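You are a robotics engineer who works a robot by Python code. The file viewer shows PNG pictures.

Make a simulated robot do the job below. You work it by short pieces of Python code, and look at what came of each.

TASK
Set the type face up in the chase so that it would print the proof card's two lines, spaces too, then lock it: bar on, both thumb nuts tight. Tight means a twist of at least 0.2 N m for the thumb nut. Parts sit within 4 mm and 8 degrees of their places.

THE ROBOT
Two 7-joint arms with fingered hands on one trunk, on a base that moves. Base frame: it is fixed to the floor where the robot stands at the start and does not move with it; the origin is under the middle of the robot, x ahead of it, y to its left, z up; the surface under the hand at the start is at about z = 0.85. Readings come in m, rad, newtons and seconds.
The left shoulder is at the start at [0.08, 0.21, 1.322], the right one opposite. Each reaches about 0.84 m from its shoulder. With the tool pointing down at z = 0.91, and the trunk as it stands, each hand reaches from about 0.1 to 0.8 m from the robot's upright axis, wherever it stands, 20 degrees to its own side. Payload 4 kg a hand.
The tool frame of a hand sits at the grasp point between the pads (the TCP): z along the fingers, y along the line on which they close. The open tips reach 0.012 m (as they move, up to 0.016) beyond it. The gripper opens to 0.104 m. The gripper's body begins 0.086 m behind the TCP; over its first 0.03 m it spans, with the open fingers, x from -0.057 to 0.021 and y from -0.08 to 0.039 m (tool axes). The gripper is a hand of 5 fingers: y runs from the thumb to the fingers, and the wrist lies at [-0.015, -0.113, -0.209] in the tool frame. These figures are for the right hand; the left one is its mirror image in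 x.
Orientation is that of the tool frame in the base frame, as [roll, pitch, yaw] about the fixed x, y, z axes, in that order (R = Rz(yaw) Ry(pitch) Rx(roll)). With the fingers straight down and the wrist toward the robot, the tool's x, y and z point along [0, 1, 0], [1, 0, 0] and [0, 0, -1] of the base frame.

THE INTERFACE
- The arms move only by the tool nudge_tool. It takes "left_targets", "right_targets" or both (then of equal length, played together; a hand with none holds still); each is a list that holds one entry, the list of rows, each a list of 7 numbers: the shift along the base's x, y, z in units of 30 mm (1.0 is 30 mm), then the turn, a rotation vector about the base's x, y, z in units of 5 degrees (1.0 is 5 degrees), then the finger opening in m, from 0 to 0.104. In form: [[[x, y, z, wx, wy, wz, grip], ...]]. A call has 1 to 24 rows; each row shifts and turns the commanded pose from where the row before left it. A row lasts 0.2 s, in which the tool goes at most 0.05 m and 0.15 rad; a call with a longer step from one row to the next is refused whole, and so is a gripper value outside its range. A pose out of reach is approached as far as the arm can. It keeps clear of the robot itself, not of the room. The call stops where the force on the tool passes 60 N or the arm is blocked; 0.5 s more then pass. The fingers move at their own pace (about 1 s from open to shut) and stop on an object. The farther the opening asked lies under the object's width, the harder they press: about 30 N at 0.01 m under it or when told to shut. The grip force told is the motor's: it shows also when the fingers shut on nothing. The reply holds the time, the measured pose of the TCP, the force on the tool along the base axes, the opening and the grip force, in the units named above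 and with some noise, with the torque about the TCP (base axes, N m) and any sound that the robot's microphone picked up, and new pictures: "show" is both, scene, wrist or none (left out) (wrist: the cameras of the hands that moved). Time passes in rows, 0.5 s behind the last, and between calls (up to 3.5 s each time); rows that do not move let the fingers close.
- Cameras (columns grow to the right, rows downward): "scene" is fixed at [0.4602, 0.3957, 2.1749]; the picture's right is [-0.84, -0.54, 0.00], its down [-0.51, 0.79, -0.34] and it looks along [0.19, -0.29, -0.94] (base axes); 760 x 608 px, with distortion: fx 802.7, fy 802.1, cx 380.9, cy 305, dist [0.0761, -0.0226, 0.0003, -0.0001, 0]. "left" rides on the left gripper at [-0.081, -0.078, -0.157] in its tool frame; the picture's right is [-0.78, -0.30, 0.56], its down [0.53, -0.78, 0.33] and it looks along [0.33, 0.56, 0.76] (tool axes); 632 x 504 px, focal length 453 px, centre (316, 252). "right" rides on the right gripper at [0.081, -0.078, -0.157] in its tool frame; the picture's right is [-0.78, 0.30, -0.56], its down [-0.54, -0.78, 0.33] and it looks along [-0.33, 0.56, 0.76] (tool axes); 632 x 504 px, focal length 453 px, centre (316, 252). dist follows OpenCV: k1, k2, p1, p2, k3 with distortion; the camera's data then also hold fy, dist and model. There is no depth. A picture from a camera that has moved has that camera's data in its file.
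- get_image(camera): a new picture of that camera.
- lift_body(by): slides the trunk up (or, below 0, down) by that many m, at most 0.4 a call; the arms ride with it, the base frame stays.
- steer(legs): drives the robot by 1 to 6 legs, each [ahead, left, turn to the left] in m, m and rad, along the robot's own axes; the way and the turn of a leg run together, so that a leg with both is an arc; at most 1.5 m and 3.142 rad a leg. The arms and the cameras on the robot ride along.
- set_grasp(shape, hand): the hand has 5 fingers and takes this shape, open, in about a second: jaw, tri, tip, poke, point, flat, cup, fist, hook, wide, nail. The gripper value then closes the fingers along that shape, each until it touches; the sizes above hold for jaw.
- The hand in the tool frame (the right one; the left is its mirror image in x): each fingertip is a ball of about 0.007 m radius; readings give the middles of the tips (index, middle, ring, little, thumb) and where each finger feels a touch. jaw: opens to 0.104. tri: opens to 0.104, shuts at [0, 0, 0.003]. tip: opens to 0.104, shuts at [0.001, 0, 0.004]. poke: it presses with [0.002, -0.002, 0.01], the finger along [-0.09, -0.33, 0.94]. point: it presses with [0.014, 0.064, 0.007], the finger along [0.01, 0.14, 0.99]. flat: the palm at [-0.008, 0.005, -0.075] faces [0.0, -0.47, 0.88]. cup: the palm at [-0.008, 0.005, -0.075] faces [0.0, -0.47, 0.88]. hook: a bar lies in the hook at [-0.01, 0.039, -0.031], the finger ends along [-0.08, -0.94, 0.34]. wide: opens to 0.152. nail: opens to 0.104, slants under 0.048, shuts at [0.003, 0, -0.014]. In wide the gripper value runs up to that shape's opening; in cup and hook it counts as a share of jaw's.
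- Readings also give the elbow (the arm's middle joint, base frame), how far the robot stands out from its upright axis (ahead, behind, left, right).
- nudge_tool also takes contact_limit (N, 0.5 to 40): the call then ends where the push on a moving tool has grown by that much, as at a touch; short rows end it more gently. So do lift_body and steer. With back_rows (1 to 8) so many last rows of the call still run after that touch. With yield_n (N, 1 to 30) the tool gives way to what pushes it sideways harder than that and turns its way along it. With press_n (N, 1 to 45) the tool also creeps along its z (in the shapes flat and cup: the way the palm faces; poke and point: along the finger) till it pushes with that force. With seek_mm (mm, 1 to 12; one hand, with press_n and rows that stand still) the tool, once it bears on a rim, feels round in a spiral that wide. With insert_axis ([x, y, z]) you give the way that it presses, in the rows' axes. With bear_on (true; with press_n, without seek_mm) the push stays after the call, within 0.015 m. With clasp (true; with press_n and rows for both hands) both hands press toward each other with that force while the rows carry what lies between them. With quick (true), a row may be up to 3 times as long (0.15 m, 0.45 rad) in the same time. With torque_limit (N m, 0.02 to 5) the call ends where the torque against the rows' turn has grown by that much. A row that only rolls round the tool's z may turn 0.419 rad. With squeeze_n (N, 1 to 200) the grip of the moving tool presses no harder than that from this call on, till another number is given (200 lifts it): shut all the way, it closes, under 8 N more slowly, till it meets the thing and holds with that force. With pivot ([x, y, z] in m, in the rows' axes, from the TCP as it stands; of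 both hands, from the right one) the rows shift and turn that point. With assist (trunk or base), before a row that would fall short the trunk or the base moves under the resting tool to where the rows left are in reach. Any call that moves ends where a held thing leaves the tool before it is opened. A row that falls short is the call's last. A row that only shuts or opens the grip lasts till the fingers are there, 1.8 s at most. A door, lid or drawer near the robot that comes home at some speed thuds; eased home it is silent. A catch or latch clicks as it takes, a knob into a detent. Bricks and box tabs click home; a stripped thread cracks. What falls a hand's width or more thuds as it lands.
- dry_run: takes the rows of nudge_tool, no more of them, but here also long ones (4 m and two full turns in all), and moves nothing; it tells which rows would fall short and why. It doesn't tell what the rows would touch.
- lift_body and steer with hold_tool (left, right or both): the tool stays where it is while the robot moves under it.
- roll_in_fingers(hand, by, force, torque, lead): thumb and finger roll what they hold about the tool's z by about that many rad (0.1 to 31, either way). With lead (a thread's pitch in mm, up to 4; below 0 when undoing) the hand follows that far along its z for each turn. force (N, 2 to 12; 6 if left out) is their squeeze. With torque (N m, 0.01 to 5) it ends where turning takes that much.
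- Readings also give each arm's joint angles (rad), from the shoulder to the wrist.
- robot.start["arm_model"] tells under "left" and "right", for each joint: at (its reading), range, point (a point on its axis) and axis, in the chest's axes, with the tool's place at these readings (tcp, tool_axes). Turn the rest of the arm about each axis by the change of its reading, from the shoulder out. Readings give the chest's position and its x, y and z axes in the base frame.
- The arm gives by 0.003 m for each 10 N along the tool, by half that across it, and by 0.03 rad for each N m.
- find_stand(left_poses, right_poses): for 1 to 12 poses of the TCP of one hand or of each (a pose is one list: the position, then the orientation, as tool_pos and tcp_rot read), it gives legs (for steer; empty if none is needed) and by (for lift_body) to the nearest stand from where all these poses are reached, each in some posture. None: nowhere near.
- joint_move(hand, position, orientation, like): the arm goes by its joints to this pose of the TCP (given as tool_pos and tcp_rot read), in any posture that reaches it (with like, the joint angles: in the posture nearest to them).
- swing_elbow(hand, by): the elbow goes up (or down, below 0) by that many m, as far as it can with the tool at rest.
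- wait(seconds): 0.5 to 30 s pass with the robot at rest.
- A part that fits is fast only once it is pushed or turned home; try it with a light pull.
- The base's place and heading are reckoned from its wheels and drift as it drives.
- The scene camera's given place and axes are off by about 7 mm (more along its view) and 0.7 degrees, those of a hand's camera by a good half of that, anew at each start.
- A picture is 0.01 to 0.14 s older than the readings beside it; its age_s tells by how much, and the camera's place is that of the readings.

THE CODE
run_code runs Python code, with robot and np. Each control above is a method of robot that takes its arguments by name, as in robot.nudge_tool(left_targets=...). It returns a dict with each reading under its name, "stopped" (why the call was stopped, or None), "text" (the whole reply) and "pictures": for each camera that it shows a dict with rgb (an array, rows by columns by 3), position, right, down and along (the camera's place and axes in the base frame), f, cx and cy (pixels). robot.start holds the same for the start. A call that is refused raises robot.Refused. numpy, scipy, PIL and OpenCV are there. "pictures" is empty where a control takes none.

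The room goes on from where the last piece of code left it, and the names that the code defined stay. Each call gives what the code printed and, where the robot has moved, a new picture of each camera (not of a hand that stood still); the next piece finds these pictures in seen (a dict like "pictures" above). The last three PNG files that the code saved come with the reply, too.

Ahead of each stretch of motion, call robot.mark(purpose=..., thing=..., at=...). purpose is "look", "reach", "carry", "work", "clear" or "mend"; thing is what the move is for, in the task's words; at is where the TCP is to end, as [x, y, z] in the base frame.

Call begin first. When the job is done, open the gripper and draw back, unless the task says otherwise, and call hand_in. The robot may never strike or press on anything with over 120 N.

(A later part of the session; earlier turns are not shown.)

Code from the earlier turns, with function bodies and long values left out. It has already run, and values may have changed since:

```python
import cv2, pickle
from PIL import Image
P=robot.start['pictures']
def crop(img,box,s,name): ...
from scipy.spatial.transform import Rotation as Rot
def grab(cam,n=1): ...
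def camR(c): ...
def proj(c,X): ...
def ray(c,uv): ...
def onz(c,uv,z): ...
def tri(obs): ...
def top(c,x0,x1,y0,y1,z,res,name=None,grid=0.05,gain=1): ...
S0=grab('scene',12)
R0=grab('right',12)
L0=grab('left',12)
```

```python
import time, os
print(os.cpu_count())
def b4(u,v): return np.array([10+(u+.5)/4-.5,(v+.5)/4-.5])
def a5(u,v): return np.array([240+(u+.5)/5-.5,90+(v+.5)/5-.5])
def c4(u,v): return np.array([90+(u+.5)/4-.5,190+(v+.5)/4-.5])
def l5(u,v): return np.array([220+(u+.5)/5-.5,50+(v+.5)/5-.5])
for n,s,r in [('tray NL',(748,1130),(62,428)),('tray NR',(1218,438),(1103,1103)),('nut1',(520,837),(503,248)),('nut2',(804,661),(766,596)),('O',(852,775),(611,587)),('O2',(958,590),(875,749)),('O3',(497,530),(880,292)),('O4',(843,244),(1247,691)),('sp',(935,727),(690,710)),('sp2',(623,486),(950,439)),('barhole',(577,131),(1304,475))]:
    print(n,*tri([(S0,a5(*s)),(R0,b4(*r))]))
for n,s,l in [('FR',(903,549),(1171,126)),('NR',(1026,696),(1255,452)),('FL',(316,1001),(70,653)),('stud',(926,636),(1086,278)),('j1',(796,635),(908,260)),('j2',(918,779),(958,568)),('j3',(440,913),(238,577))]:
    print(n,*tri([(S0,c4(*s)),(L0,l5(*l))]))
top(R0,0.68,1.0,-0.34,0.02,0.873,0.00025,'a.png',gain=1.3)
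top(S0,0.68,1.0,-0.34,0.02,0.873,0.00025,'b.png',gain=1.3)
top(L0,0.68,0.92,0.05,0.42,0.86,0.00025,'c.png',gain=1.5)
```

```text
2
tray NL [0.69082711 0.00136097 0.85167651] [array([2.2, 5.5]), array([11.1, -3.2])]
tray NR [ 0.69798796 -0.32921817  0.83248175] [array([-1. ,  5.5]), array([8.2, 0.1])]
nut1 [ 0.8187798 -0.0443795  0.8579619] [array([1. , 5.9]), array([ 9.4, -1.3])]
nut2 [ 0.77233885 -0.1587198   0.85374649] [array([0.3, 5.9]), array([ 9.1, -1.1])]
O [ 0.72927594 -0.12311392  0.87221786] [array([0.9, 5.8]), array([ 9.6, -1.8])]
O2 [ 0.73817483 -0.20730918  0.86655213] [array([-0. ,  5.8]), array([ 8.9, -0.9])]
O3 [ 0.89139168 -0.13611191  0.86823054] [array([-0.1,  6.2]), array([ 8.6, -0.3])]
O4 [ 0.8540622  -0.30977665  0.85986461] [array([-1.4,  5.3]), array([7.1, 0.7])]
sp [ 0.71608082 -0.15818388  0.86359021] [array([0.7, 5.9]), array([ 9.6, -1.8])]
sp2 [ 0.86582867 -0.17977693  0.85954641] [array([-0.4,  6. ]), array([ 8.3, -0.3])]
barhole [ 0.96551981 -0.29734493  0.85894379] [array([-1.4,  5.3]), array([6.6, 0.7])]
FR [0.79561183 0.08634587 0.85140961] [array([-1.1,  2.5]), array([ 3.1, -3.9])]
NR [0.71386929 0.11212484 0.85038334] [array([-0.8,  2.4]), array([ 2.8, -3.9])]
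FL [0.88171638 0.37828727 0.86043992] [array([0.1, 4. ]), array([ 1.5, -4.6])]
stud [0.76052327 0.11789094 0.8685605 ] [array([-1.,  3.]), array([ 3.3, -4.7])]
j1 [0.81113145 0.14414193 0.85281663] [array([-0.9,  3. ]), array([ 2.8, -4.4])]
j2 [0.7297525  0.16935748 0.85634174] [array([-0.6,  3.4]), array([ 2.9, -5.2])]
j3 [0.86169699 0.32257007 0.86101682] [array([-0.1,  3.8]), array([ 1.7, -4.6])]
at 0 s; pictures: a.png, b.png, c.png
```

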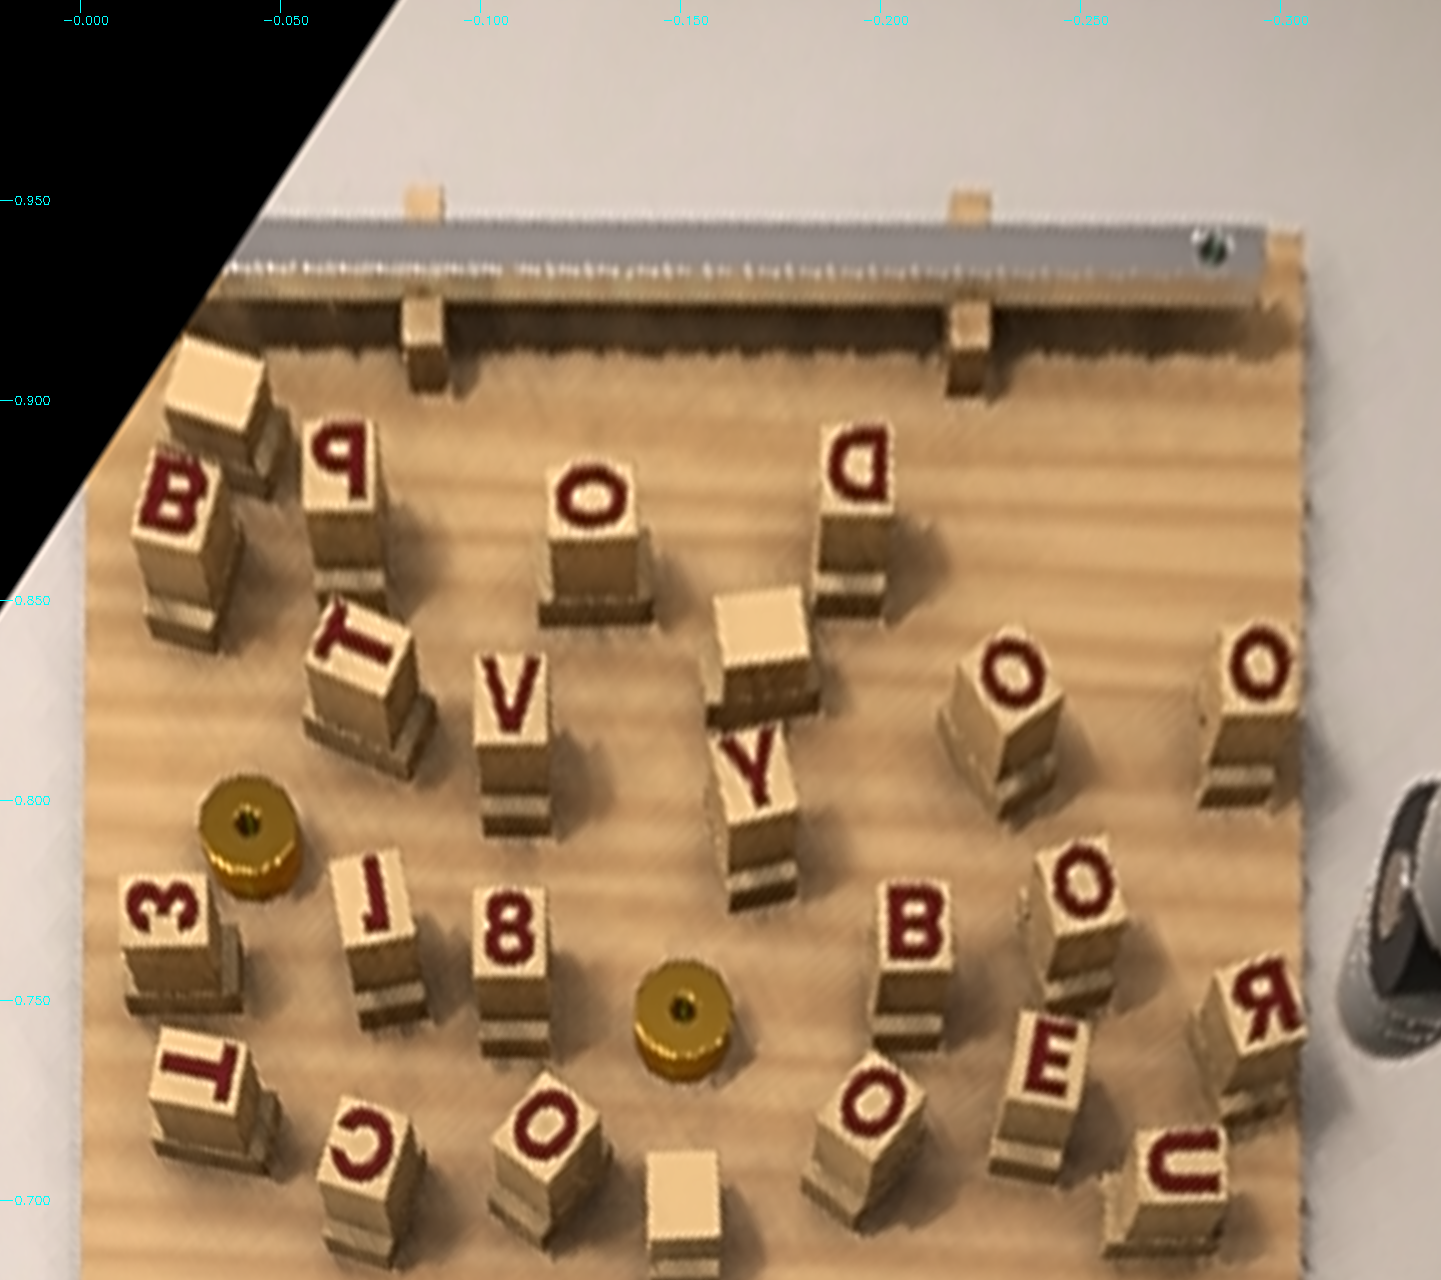

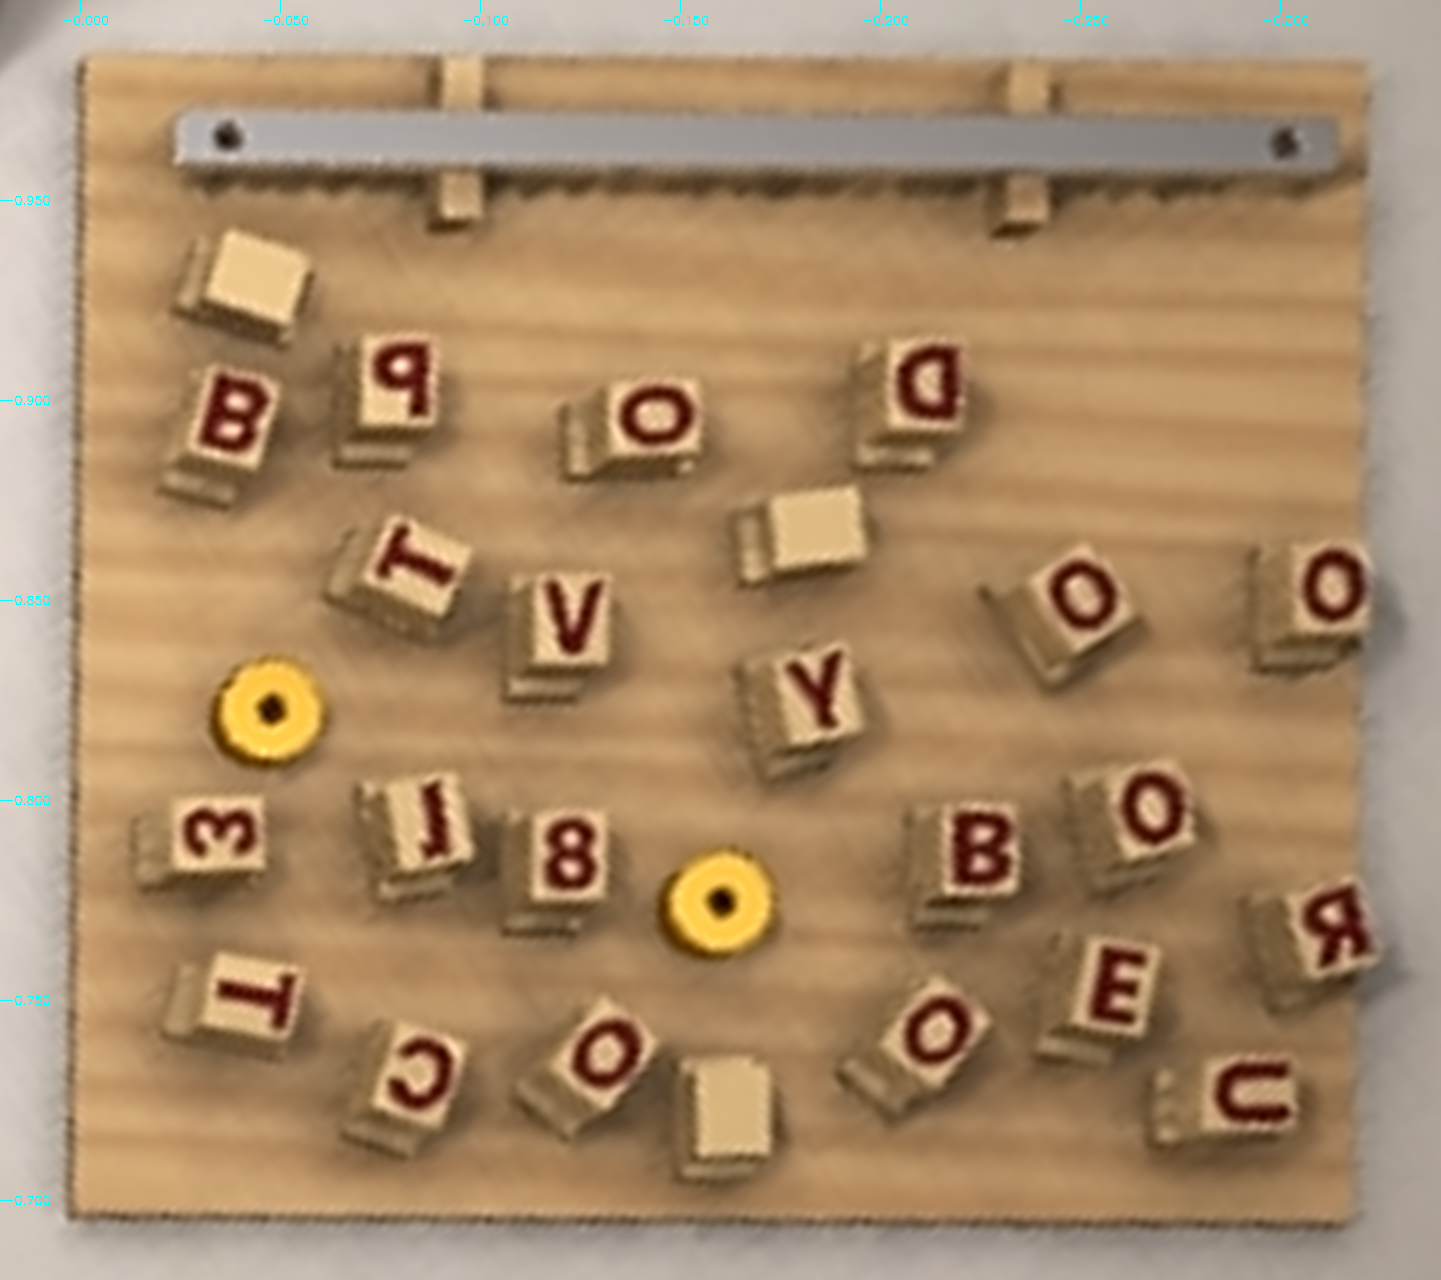

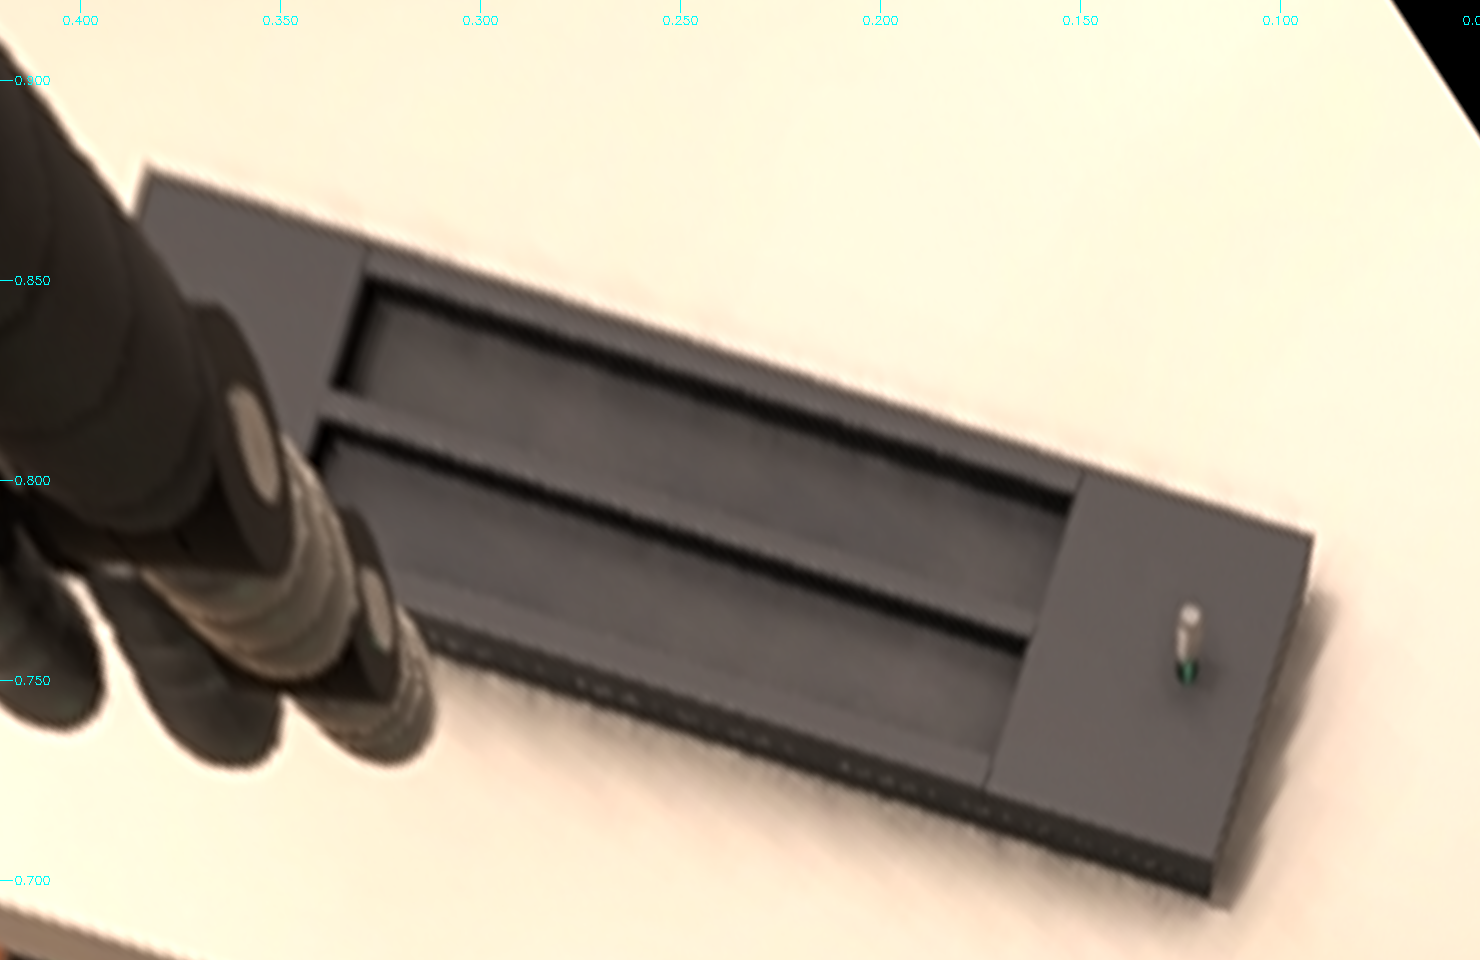

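```python
AM=robot.start['arm_model']
def rod(a,t):
    K=np.array([[0,-a[2],a[1]],[a[2],0,-a[0]],[-a[1],a[0],0]]); return np.eye(3)+np.sin(t)*K+(1-np.cos(t))*K@K
class Arm:
    def __init__(s,h):
        m=AM[h]; s.q0=np.array(m['at']); s.rng=np.array(m['range']); s.p=np.array(m['point']); s.a=np.array(m['axis']); s.a/=np.linalg.norm(s.a,axis=1,keepdims=True)
        s.t=np.array(m['tcp']); R=np.array(m['tool_axes']).T; u,_,v=np.linalg.svd(R); s.R=u@v
    def fk(s,q):
        R=np.eye(3); t=np.zeros(3); ps=[];As=[]
        for i in range(7):
            p=R@s.p[i]+t; a=R@s.a[i]; ps.append(p);As.append(a)
            Q=rod(a,q[i]-s.q0[i]); R=Q@R; t=Q@(t-p)+p
        return R@s.t+t,R@s.R,np.array(ps),np.array(As)
    def ik(s,P,R,q,it=60,m=0.03):
        q=np.array(q,float)
        for k in range(it):
            p,r,ps,As=s.fk(q)
            e=np.r_[P-p,0.3*Rot.from_matrix(R@r.T).as_rotvec()]
            if np.linalg.norm(e)<3e-4: break
            J=np.r_[np.cross(As,p-ps).T,0.3*As.T]
            w=np.ones(7)
            for _ in range(2):
                Jw=J*w; dq=w*(Jw.T@np.linalg.solve(Jw@Jw.T+1e-4*np.eye(6),e))
                bad=((q<=s.rng[:,0]+m+1e-6)&(dq<0))|((q>=s.rng[:,1]-m-1e-6)&(dq>0))
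                if not bad.any(): break
                w[bad]=0
            dq*=min(1,0.4/np.abs(dq).max()); q=np.clip(q+dq,s.rng[:,0]+m,s.rng[:,1]-m)
        return q,np.linalg.norm(e)
ARM={h:Arm(h) for h in('left','right')}
def Rz(d): return Rot.from_euler('z',d,degrees=True).as_matrix()
RD=np.array([[0,1,0],[1,0,0],[0,0,-1.]])
def Rt(th): return Rz(th)@RD
A=ARM['right']
# yaw range by continuation, chest frame
def yawrange(A,P,step=10):
    q,e=A.ik(P,Rt(0),A.q0,200)
    if e>1e-3: return None
    out=[]
    for sg in(-1,1):
        qq=q;th=0
        while abs(th)<270:
            q2,e=A.ik(P,Rt(th+sg*step),qq,40)
            if e>1e-3:break
            qq=q2;th+=sg*step
        out.append(th)
    return out
for cz in (1.322,1.39,1.46):
    print('chest',cz)
    for x in(0.42,0.5,0.6):
        print(x,[ (y,yawrange(A,np.array([x,y,0.875-cz]))) for y in(-0.5,-0.35,-0.2,-0.05,0.1,0.2)])
top(S0,-0.4,0.8,-0.7,0.6,0.25,0.001,'a.png',grid=0.1,gain=1.8)
```

```text
chest 1.322
0.42 [(-0.5, [-190, 100]), (-0.35, [-210, 180]), (-0.2, [-200, 210]), (-0.05, [-160, 220]), (0.1, [-100, 170]), (0.2, [-40, 130])]
0.5 [(-0.5, [-140, 60]), (-0.35, [-170, 120]), (-0.2, [-170, 180]), (-0.05, [-130, 150]), (0.1, [-60, 120]), (0.2, [-20, 100])]
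0.6 [(-0.5, [-90, 20]), (-0.35, [-110, 60]), (-0.2, [-100, 90]), (-0.05, [-70, 90]), (0.1, [-30, 70]), (0.2, None)]
chest 1.39
0.42 [(-0.5, [-160, 70]), (-0.35, [-200, 160]), (-0.2, [-190, 200]), (-0.05, [-150, 210]), (0.1, [-70, 140]), (0.2, [-30, 110])]
0.5 [(-0.5, [-120, 40]), (-0.35, [-140, 90]), (-0.2, [-140, 130]), (-0.05, [-100, 130]), (0.1, [-50, 100]), (0.2, [0, 80])]
0.6 [(-0.5, [-70, 0]), (-0.35, [-90, 40]), (-0.2, [-80, 70]), (-0.05, [-50, 70]), (0.1, [0, 50]), (0.2, None)]
chest 1.46
0.42 [(-0.5, [-130, 40]), (-0.35, [-170, 110]), (-0.2, [-170, 170]), (-0.05, [-110, 150]), (0.1, [-50, 110]), (0.2, [0, 90])]
0.5 [(-0.5, [-100, 10]), (-0.35, [-110, 60]), (-0.2, [-110, 90]), (-0.05, [-70, 100]), (0.1, [-20, 80]), (0.2, None)]
0.6 [(-0.5, None), (-0.35, [-60, 20]), (-0.2, [-60, 40]), (-0.05, [-30, 50]), (0.1, None), (0.2, None)]
at 0 s; pictures: a.png
```

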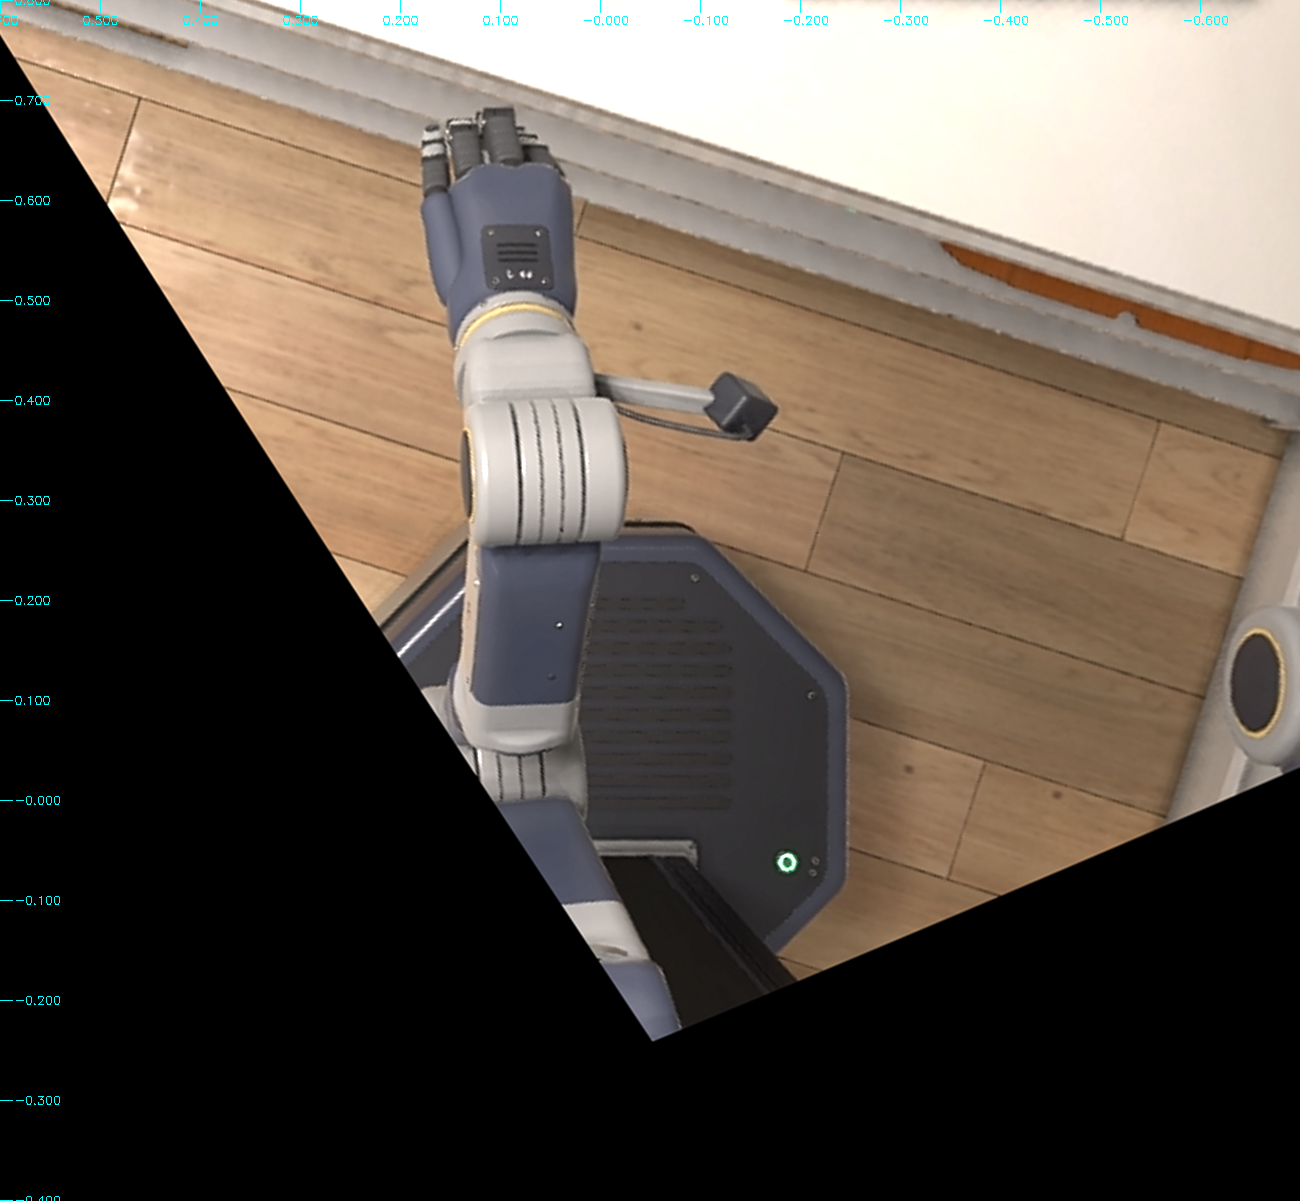

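```python
# table edge from the two hand cameras
print(onz(L0,[(225,317),(420,262),(630,197)],0.85)); print(onz(R0,[(0,260),(120,380),(235,490)],0.85))
def px(u,v): return np.array([1.0-v*0.00025-0.006,0.02-u*0.00025+0.012])
T0={'sp1':(px(255,283),72),'B1':(px(233,415),165),'Oa':(px(655,415),92),'sp2':(px(815,527),97),'T1':(px(415,565),65),'Y':(px(815,690),12),'Ob':(px(1083,595),35),'Oc':(px(1333,585),0),'3':(px(220,833),-90),'1':(px(430,820),190),'B2':(px(982,850),178),'Od':(px(1153,808),12),'R':(px(1335,925),18),'T2':(px(255,995),-98),'C':(px(420,1075),-20),'Oe':(px(605,1055),-42),'sp3':(px(732,1108),0),'Of':(px(938,1030),-42),'E':(px(1118,985),172),'U':(px(1252,1092),-90),
 'P':(px(400,380),0),'D':(px(928,385),0),'V':(px(572,620),0),'8':(px(570,855),0)}
U=np.array([np.cos(np.radians(-17)),np.sin(np.radians(-17))]); V=np.array([-U[1],U[0]]); CC=np.array([0.797,0.245])
def slot0(row,i): return CC+U*(0.019 if row==0 else -0.019)+V*(i-4.5)*0.0185
def wristdist(st,P,th,z=0.873):
    (bx,by,h,cz)=st
    R=Rt(th); W=np.r_[P,z]+R@np.array([-0.015,-0.113,-0.209]); S=np.array([bx,by,cz])+Rz(h)@np.array([0.0767,-0.21,0])
    return np.linalg.norm(W-S)
for h in(-17,0,14,28):
  for v0 in (0.40,0.45,0.5):
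    b=U*0.245+V*v0; st=(b[0],b[1],h,1.322)
    out=[]
    for P,th in[(T0['Oc'][0],0),(T0['Oa'][0],-88),(T0['sp1'][0],-18),(T0['T1'][0],65),(T0['U'][0],-90),(np.array([0.955,-0.16]),0),(T0['B1'][0],-15),(T0['E'][0],-8),(slot0(0,0),163),(slot0(1,5),163),(slot0(1,9),163),(slot0(1,9),-17),(slot0(1,0),-17)]:
        out.append(round(wristdist(st,P,th),2))
    def rel(P): return np.r_[(Rz(-h)@np.r_[P-b,0])[:2],0.873-1.322]
    print(h,v0,b.round(3),out,[ np.array(yawrange(A,rel(p)))+h+17 for p in(slot0(0,0),slot0(1,5),slot0(1,9))])
```

```text
[[0.70423122 0.45417997 0.85      ]
 [0.62865158 0.21536839 0.85      ]
 [0.58154333 0.05123477 0.85      ]]
[[ 0.53928064 -0.06553552  0.85      ]
 [ 0.49399636 -0.2033696   0.85      ]
 [ 0.44965003 -0.34823781  0.85      ]]
-17 0.4 [0.351 0.311] [np.float64(0.6), np.float64(0.57), np.float64(0.52), np.float64(0.58), np.float64(0.49), np.float64(0.6), np.float64(0.49), np.float64(0.49), np.float64(0.59), np.float64(0.6), np.float64(0.64), np.float64(0.48), np.float64(0.38)] [array([-140,  190]), array([-110,  170]), array([-70, 140])]
-17 0.45 [0.366 0.359] [np.float64(0.62), np.float64(0.57), np.float64(0.52), np.float64(0.59), np.float64(0.51), np.float64(0.61), np.float64(0.49), np.float64(0.52), np.float64(0.58), np.float64(0.58), np.float64(0.61), np.float64(0.45), np.float64(0.36)] [array([-160,  200]), array([-140,  210]), array([-90, 160])]
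-17 0.5 [0.38  0.407] [np.float64(0.65), np.float64(0.57), np.float64(0.52), np.float64(0.61), np.float64(0.53), np.float64(0.62), np.float64(0.49), np.float64(0.55), np.float64(0.57), np.float64(0.56), np.float64(0.59), np.float64(0.42), np.float64(0.35)] [array([-170,  200]), array([-160,  220]), array([-130,  200])]
0 0.4 [0.351 0.311] [np.float64(0.57), np.float64(0.52), np.float64(0.47), np.float64(0.54), np.float64(0.46), np.float64(0.55), np.float64(0.44), np.float64(0.47), np.float64(0.53), np.float64(0.54), np.float64(0.58), np.float64(0.43), np.float64(0.33)] [array([-163,  227]), array([-143,  237]), array([-113,  197])]
0 0.45 [0.366 0.359] [np.float64(0.6), np.float64(0.52), np.float64(0.47), np.float64(0.55), np.float64(0.48), np.float64(0.57), np.float64(0.44), np.float64(0.5), np.float64(0.52), np.float64(0.52), np.float64(0.55), np.float64(0.4), np.float64(0.31)] [array([-183,  227]), array([-163,  237]), array([-133,  227])]
0 0.5 [0.38  0.407] [np.float64(0.63), np.float64(0.53), np.float64(0.48), np.float64(0.57), np.float64(0.5), np.float64(0.59), np.float64(0.45), np.float64(0.53), np.float64(0.51), np.float64(0.5), np.float64(0.53), np.float64(0.37), np.float64(0.3)] [array([-193,  227]), array([-173,  237]), array([-153,  237])]
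14 0.4 [0.351 0.311] [np.float64(0.57), np.float64(0.48), np.float64(0.43), np.float64(0.52), np.float64(0.44), np.float64(0.53), np.float64(0.41), np.float64(0.47), np.float64(0.49), np.float64(0.5), np.float64(0.53), np.float64(0.39), np.float64(0.3)] [array([-189,  241]), array([-159,  251]), array([-139,  241])]
14 0.45 [0.366 0.359] [np.float64(0.6), np.float64(0.49), np.float64(0.44), np.float64(0.54), np.float64(0.47), np.float64(0.55), np.float64(0.42), np.float64(0.5), np.float64(0.48), np.float64(0.47), np.float64(0.51), np.float64(0.36), np.float64(0.28)] [array([-199,  241]), array([-179,  261]), array([-159,  251])]
14 0.5 [0.38  0.407] [np.float64(0.63), np.float64(0.5), np.float64(0.45), np.float64(0.56), np.float64(0.5), np.float64(0.57), np.float64(0.43), np.float64(0.54), np.float64(0.47), np.float64(0.46), np.float64(0.48), np.float64(0.33), np.float64(0.28)] [array([-209,  231]), array([-199,  261]), array([-169,  261])]
28 0.4 [0.351 0.311] [np.float64(0.58), np.float64(0.46), np.float64(0.42), np.float64(0.51), np.float64(0.45), np.float64(0.53), np.float64(0.39), np.float64(0.49), np.float64(0.45), np.float64(0.45), np.float64(0.49), np.float64(0.35), np.float64(0.27)] [array([-205,  255]), array([-185,  275]), array([-155,  265])]
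28 0.45 [0.366 0.359] [np.float64(0.61), np.float64(0.47), np.float64(0.43), np.float64(0.54), np.float64(0.48), np.float64(0.55), np.float64(0.41), np.float64(0.53), np.float64(0.45), np.float64(0.44), np.float64(0.46), np.float64(0.32), np.float64(0.26)] [array([-225,  255]), array([-75, 285]), array([-175,  265])]
28 0.5 [0.38  0.407] [np.float64(0.65), np.float64(0.49), np.float64(0.45), np.float64(0.57), np.float64(0.51), np.float64(0.58), np.float64(0.43), np.float64(0.56), np.float64(0.45), np.float64(0.42), np.float64(0.44), np.float64(0.29), np.float64(0.27)] [array([-225,  105]), array([-85, 285]), array([-195,  275])]
at 0 s; pictures: none, as the robot has not moved
```

```python
def Rof(rpy): return Rot.from_euler('xyz',rpy).as_matrix()
def dry_seq(st,seq,P0,th0):
    bx,by,h=st; rows=[];p=np.array(P0);t=th0
    for P,z,th in seq:
        q=Rz(-h)@np.r_[P-np.array([bx,by]),z]+np.array([-0.0038,0,0]); tt=th-h
        n=int(np.ceil(abs(tt-t)/100)) or 1
        for k in range(n): rows.append(list((q-p)/n/0.03)+[0,0,(tt-t)/n/5,0.04])
        p=q;t=tt
    r=robot.dry_run(right_targets=[rows]); return r
P0=robot.start['right_tool_pos']
for h,v0 in[(0,0.38),(14,0.38)]:
    b=U*0.22+V*v0; st=(b[0],b[1],h); print(st)
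    for seq in [[(T0['E'][0],0.93,-8),(T0['E'][0],0.873,-8),(T0['E'][0],0.93,-8),(slot0(1,5),0.93,163),(slot0(1,5),0.873,163),(slot0(1,9),0.93,163),(slot0(1,9),0.873,163),(slot0(0,0),0.873,163),(slot0(0,0),0.93,163),(T0['Oc'][0],0.93,0),(T0['Oc'][0],0.873,0)],
                [(T0['U'][0],0.93,-90),(T0['U'][0],0.873,-90),(slot0(0,9),0.93,-17),(T0['T1'][0],0.93,65),(T0['T1'][0],0.873,65),(slot0(1,0),0.93,-17),(slot0(1,0),0.873,-17),(T0['Oa'][0],0.873,-88),(np.array([0.955,-0.16]),0.873,0),(slot0(1,-2.5),0.89,-17),(slot0(1,11.5),0.89,-17)]]:
        r=dry_seq(st,seq,P0,0); print(r['text'])
```

```text
(np.float64(0.3214882941065078), np.float64(0.2990740322269514), 0)
right hand would fall short: row 8 (row 8: joint 4 at its end (1 is at the shoulder); short by 0.007 m and 0.0 rad; another posture of the arm reaches the last pose; with assist the robot looks for a place from which the rows are in reach)
right fingertips at the last pose, as now bent (base frame): [[0.578, -0.595, 0.87], [0.579, -0.612, 0.869], [0.579, -0.629, 0.873], [0.577, -0.644, 0.892], [0.461, -0.601, 0.871]]
every row is in reach
right fingertips at the last pose, as now bent (base frame): [[0.546, 0.063, 0.887], [0.542, 0.047, 0.886], [0.537, 0.03, 0.89], [0.531, 0.017, 0.909], [0.432, 0.092, 0.888]]
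(np.float64(0.3214882941065078), np.float64(0.2990740322269514), 14)
every row is in reach
right fingertips at the last pose, as now bent (base frame): [[0.417, -0.719, 0.87], [0.414, -0.736, 0.869], [0.409, -0.753, 0.873], [0.404, -0.767, 0.892], [0.302, -0.697, 0.871]]
every row is in reach
right fingertips at the last pose, as now bent (base frame): [[0.545, -0.072, 0.887], [0.537, -0.087, 0.886], [0.529, -0.102, 0.89], [0.519, -0.114, 0.909], [0.442, -0.017, 0.888]]
at 0 s; pictures: scene
```

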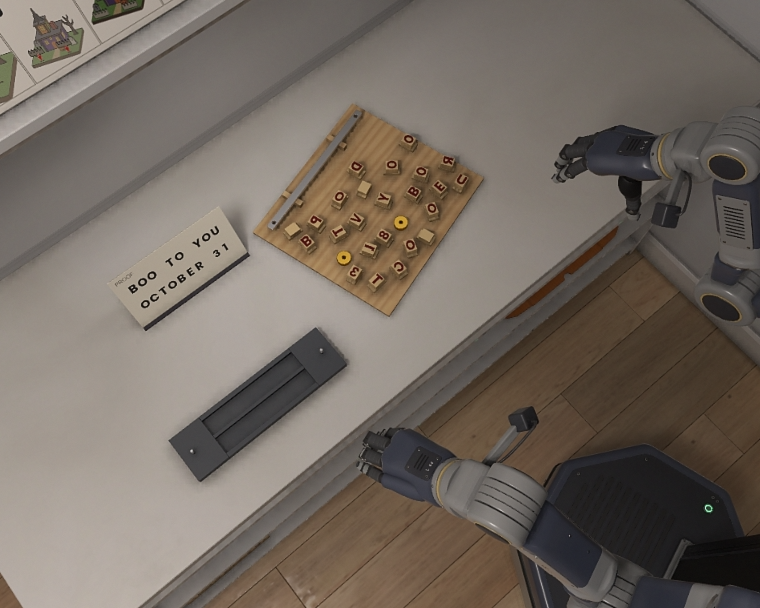

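```python
al=np.radians(14)+0.004
D=np.array([0.319+0.0038,0.299,0])
v=Rz(-np.degrees(al/2)+0.23)@D/(np.sin(al/2)/(al/2))
robot.mark(purpose='reach',thing='type',at=[0.85,0.2,1.14])
r=robot.steer(legs=[[float(v[0]),float(v[1]),float(al)]]); print(r['text'])
r=robot.set_grasp(shape='tip',hand='right'); print(r['text'])
last=r
```

```text
t: 3.3
left_tool_pos: [0.7545, 0.6488, 1.0751]
left_tcp_rot: [-3.138, 0.001, 1.823]
left_wrist_force: [0.4, 0.3, 0.2]
left_moment: [0.03, -0.01, 0.0]
left_gripper_width: 0.1037
left_gripper_force: 0.0
left_shape: jaw
left_fingertips: [[-0.0055, 0.0591, 0.003], [0.0118, 0.0592, 0.004], [0.0273, 0.0607, 0.0003], [0.0426, 0.0575, -0.0189], [-0.0002, -0.0588, 0.0018]]
left_joint angles: [0.115, 0.492, -0.019, 1.918, 0.068, -1.766, -0.059]
left_elbow: [0.4645, 0.5727, 1.0516]
right_tool_pos: [0.8491, 0.2088, 1.1402]
right_tcp_rot: [-3.14, -0.002, 1.823]
right_wrist_force: [0.9, 0.2, -1.0]
right_moment: [-0.04, -0.03, 0.02]
right_gripper_width: 0.1037
right_gripper_force: 0.1
right_shape: jaw
right_fingertips: [[0.0059, 0.0579, 0.0026], [-0.0115, 0.0593, 0.0038], [-0.0281, 0.0584, -0.0002], [-0.0433, 0.0567, -0.0189], [0.0001, -0.0587, 0.0026]]
right_joint angles: [0.182, 0.677, -0.091, 1.99, 0.124, -2.016, 0.002]
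right_elbow: [0.6248, 0.1333, 1.0771]
trunk travel left (down, up): [-0.697, 0.143]
robot x, y, heading: [0.3223, 0.3038, 0.256]
stands out: [0.581, 0.27, 0.288, 0.292]
chest position: [0.3255, 0.3061, 1.3223]
chest axes: [[0.9683, 0.2499, -0.0027], [-0.2499, 0.9683, -0.0001], [0.0026, 0.0008, 1.0]]
t: 4.2
left_tool_pos: [0.7544, 0.6484, 1.075]
left_tcp_rot: [-3.138, -0.001, 1.823]
left_wrist_force: [-0.6, 0.5, 0.0]
left_moment: [-0.03, 0.01, -0.01]
left_gripper_width: 0.1037
left_gripper_force: 0.0
left_shape: jaw
left_fingertips: [[-0.0055, 0.0591, 0.003], [0.0118, 0.0592, 0.004], [0.0273, 0.0607, 0.0003], [0.0426, 0.0575, -0.0189], [-0.0002, -0.0588, 0.0018]]
left_joint angles: [0.115, 0.492, -0.019, 1.918, 0.068, -1.765, -0.059]
left_elbow: [0.461, 0.5728, 1.0472]
right_tool_pos: [0.8488, 0.2083, 1.1402]
right_tcp_rot: [-3.14, -0.002, 1.823]
right_wrist_force: [-0.5, 0.2, -1.8]
right_moment: [0.0, -0.03, -0.02]
right_gripper_width: 0.0977
right_gripper_force: 0.1
right_shape: tip
right_fingertips: [[-0.0004, 0.0578, 0.0017], [-0.0086, -0.0036, -0.0434], [-0.0248, -0.0073, -0.0509], [-0.0354, -0.0083, -0.0555], [0.0001, -0.0587, 0.0026]]
right_joint angles: [0.182, 0.677, -0.091, 1.99, 0.124, -2.016, 0.002]
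right_elbow: [0.6248, 0.1333, 1.0771]
trunk travel left (down, up): [-0.697, 0.143]
robot x, y, heading: [0.3223, 0.3038, 0.256]
stands out: [0.581, 0.27, 0.288, 0.293]
chest position: [0.3252, 0.3058, 1.3223]
chest axes: [[0.9683, 0.2498, -0.0024], [-0.2498, 0.9683, 0.0001], [0.0024, 0.0005, 1.0]]
at 4 s; pictures: scene, right, left
```

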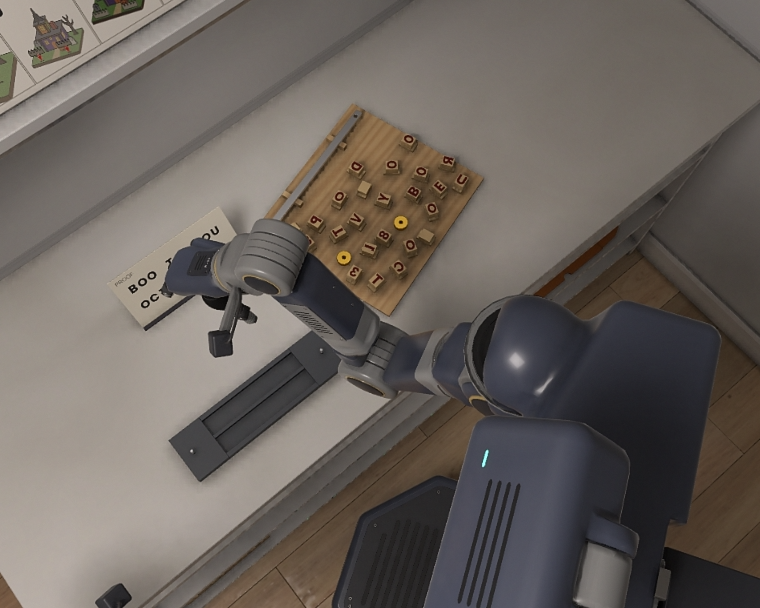

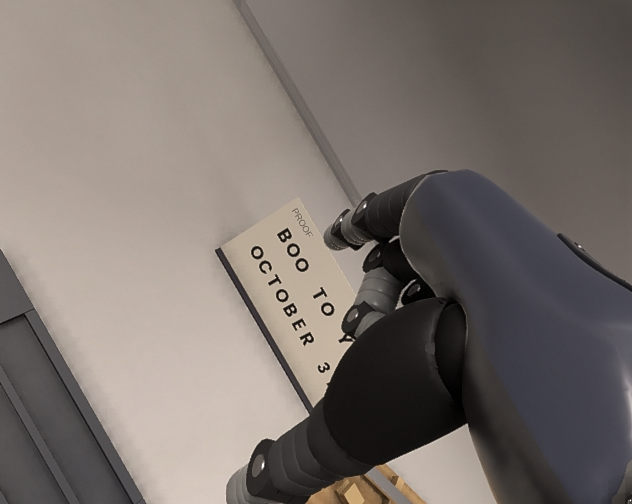

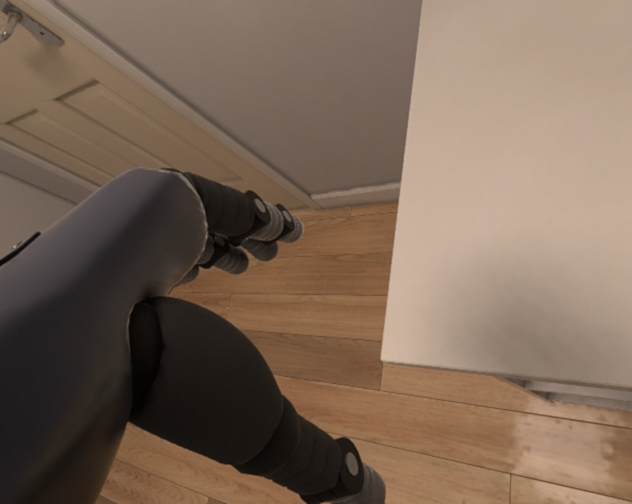

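```python
for i in range(4):
    t=time.time(); r=robot.get_image(camera='right'); c=r['pictures']['right']
    print(round(time.time()-t,2),list(r.keys())[:6],c['position'],c['along'],r.get('right_tool_pos'),r.get('right_tcp_rot'),r.get('t'))
print(r['text'])
print(last['right_tool_pos'],last['right_tcp_rot'])
Rtool=Rof(last['right_tcp_rot'])
print(Rtool.T@(c['position']-last['right_tool_pos']), camR(c)@Rtool)
R00=Rof(robot.start['right_tcp_rot']); print(R00.T@(R0['position']-robot.start['right_tool_pos']), camR(R0)@R00)
R1=grab('right',6)
crop(np.clip(R1['fl']*1.8,0,255).astype(np.uint8),(200,150,480,504),4,'a.png')
```

```text
1.68 ['stopped', 'text', 'taken', 'pictures'] [0.754  0.2672 1.298 ] [ 0.62   -0.1844 -0.7626] None None None
0.64 ['stopped', 'text', 'taken', 'pictures'] [0.754  0.2672 1.298 ] [ 0.62   -0.1844 -0.7626] None None None
0.6 ['stopped', 'text', 'taken', 'pictures'] [0.754  0.2672 1.298 ] [ 0.62   -0.1844 -0.7626] None None None
0.6 ['stopped', 'text', 'taken', 'pictures'] [0.754  0.2672 1.298 ] [ 0.62   -0.1843 -0.7626] None None None
taken
[0.8488, 0.2083, 1.1402] [-3.14, -0.002, 1.823]
[ 0.08100838 -0.07735414 -0.1575153 ] [[-0.77613324  0.29540266 -0.55709466]
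 [-0.53436525 -0.77716331  0.33237175]
 [-0.33477003  0.55565679  0.76103519]]
[ 0.08187172 -0.07949595 -0.15746338] [[-0.77601534  0.29718389 -0.556311  ]
 [-0.53515418 -0.77703147  0.33140927]
 [-0.33378165  0.55489083  0.76202754]]
at 7 s; pictures: a.png
```

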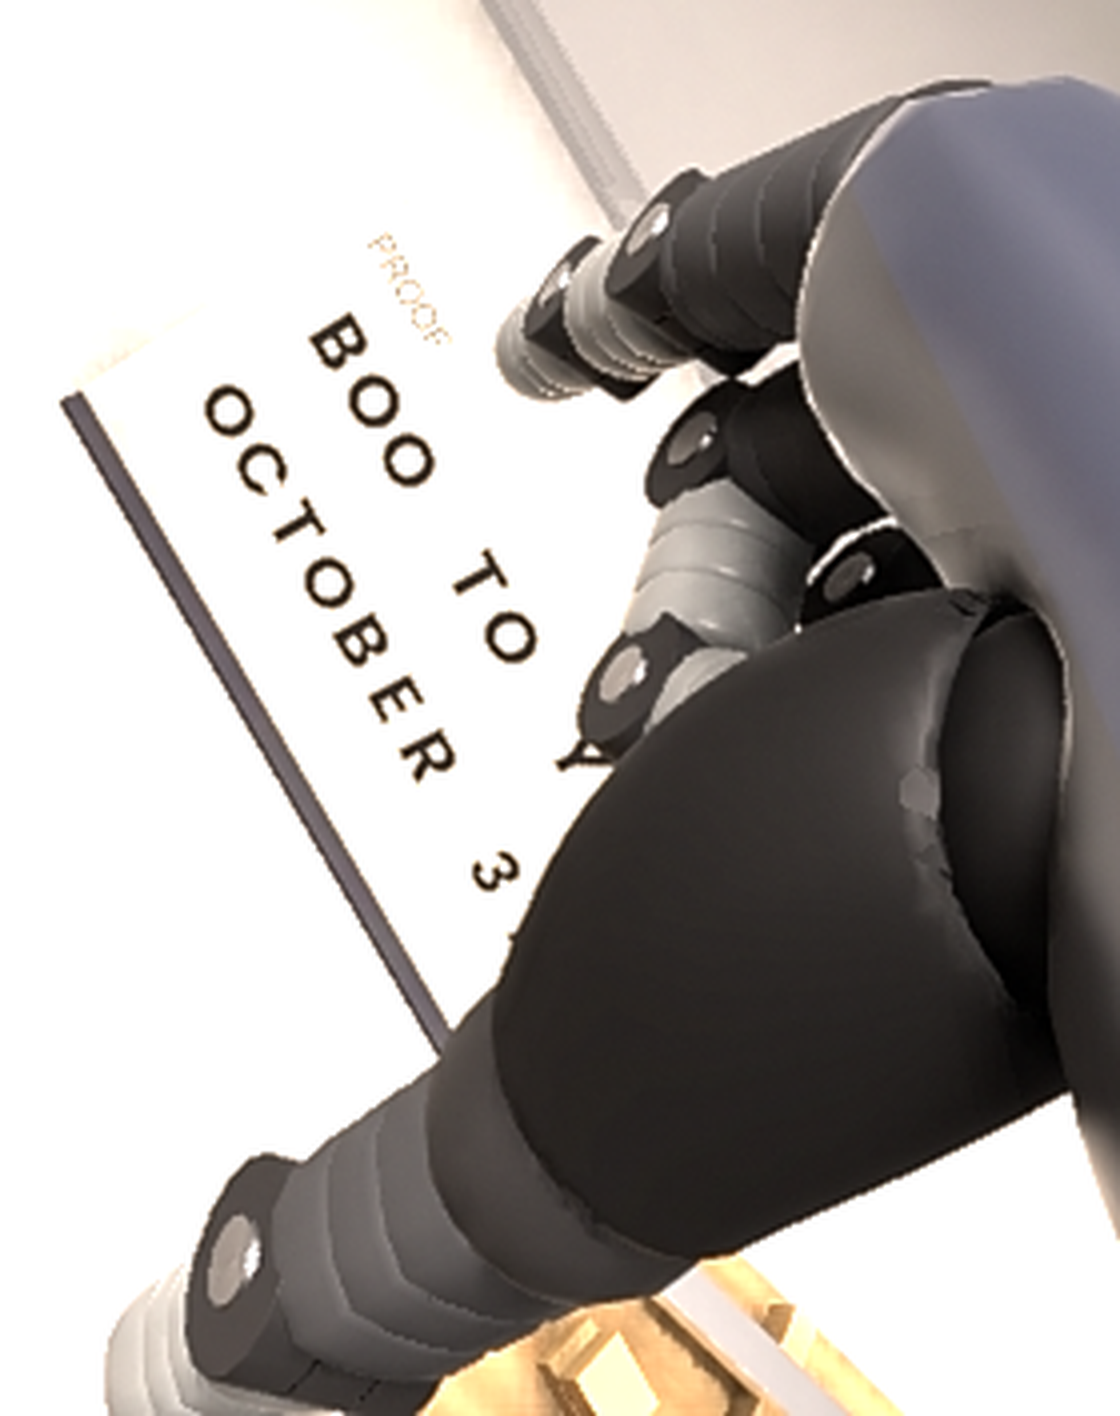

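```python
LOG=[]; VIEWS=[]
HE_t=np.array([0.0812,-0.0782,-0.1574]); HE_R=camR(R1)@Rof(last['right_tcp_rot'])   # camera axes (rows) in tool frame
GRIP=0.104
def toolpose(c):
    R=camR(c).T@HE_R; return c['position']-R@HE_t,R
def yaw(R): return np.degrees(np.arctan2(R[1,1],R[0,1]))
def look(n=3,tag=''):
    c=grab('right',n); c['tag']=tag; c['tips']=np.array(last['right_fingertips']); c['read']=(np.array(last['right_tool_pos']),Rof(last['right_tcp_rot'])); c['i']=len(VIEWS); c['fl']=c['fl'].astype(np.float32); VIEWS.append(c); return c
def brief(r):
    ks=['t','right_tool_pos','right_tcp_rot','right_wrist_force','right_moment','right_gripper_width','right_gripper_force','stopped']
    print({k.replace('right_',''):r.get(k) for k in ks}); print('  tips',r['right_fingertips'][0],r['right_fingertips'][4],'q',r['right_joint angles'])
    std=('t:','left_','right_tool','right_tcp','right_wrist','right_moment','right_gripper','right_shape','right_fingertips','right_joint','right_elbow','trunk','robot x','stands','chest')
    for l in r['text'].split('\n'):
        if not l.startswith(std): print('  >',l)
def send(rows,**kw):
    global last,GRIP
    rows=[[float(x) for x in r] for r in rows]
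    last=robot.nudge_tool(right_targets=[rows],**kw); GRIP=rows[-1][6]; LOG.append((rows,kw,last['text'])); brief(last); return last
TH=14.5
def curpose():
    c=grab('right',1); return toolpose(c)
def plan(p0,R0_,th0,wps,vmax=0.042,wmax=0.14,g0=None,smooth=0.02,nmin=2):
    """wps: list of (pos,theta,grip). returns rows"""
    pts=[np.r_[p0,th0,GRIP if g0 is None else g0]]+[np.r_[np.array(w[0],float),w[1],w[2]] for w in wps]
    pts=np.array(pts); d=np.diff(pts,axis=0)
    L=np.maximum(np.linalg.norm(d[:,:3],axis=1)/vmax,np.radians(np.abs(d[:,3]))/wmax); L=np.maximum(L,1e-6)
    s=np.r_[0,np.cumsum(L)]; S=s[-1]
    n=max(nmin,int(np.ceil(S+1.2)))
    w=np.ones(n); 
    if n>=4: w[0]=0.5; w[-1]=0.35
    t=np.r_[0,np.cumsum(w)]/w.sum()*S
    X=np.array([np.interp(t,s,pts[:,k]) for k in range(5)]).T
    tilt=Rot.from_matrix(Rt(th0)@R0_.T).as_rotvec()
    Rs=[Rz(x[3]-th0)@Rot.from_rotvec(tilt*min(1,k/max(1,min(n,4)))).as_matrix()@R0_ for k,x in enumerate(X)]
    rows=[]
    for k in range(n):
        rv=Rot.from_matrix(Rs[k+1]@Rs[k].T).as_rotvec()
        rows.append(list((X[k+1,:3]-X[k,:3])/0.03)+list(np.degrees(rv)/5)+[X[k+1,4]])
    return rows
def go(wps,vmax=0.042,wmax=0.14,dry=False,**kw):
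    global TH
    p,R=curpose(); th=TH+((yaw(R)-TH+180)%360-180)
    rows=plan(p,R,th,wps,vmax,wmax)
    if dry: print(len(rows),robot.dry_run(right_targets=[[[float(x) for x in r] for r in rows[:24]]])['text']); return
    while rows:
        k=len(rows) if len(rows)<=24 else (len(rows)+1)//2
        r=send(rows[:k],**kw); rows=rows[k:]
        if r['stopped']: break
    p,R=curpose(); TH=wps[-1][1]+((yaw(R)-wps[-1][1]+180)%360-180)
    print('  pose',p.round(4),round(TH,2),'err',((p-wps[-1][0])*1000).round(1),'tilt',np.degrees(R[:2,2]).round(2))
    return r
VIEWS.append(R0); R0['i']=0; R0['tag']='start'
c=look(3,'stand')
go([([0.72,0.0,1.0],-30,0.06)],dry=True)
robot.mark(purpose='reach',thing='type U',at=[0.72,-0.28,0.87])
go([([0.72,0.0,1.0],-30,0.06)])
c=look(4,'tray1')
crop(c['rgb'],(0,0,632,504),2,'a.png')
```

```text
8 every row is in reach
right fingertips at the last pose, as now bent (base frame): [[0.769, -0.03, 0.999], [0.711, -0.006, 1.048], [0.701, -0.018, 1.056], [0.693, -0.028, 1.063], [0.667, 0.03, 0.999]]
{'t': 12.5, 'tool_pos': [0.7201, -0.0013, 1.0011], 'tcp_rot': [-3.139, 0.001, 1.048], 'wrist_force': [-0.2, -0.3, -0.7], 'moment': [-0.01, 0.02, 0.01], 'gripper_width': 0.0593, 'gripper_force': 0.1, 'stopped': None}
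  tips [0.0001, 0.0368, 0.0038] [-0.0004, -0.0381, 0.003] q [0.518, -0.134, 0.175, 2.293, -0.031, -1.52, 0.082]
  > right joints allow a turn about the tool's z of: [1.047, -1.047]
  pose [7.2030e-01 3.0000e-04 1.0018e+00] -29.97 err [0.3 0.3 1.8] tilt [-0.03  0.02]
at 12 s; pictures: scene, right, a.png
```

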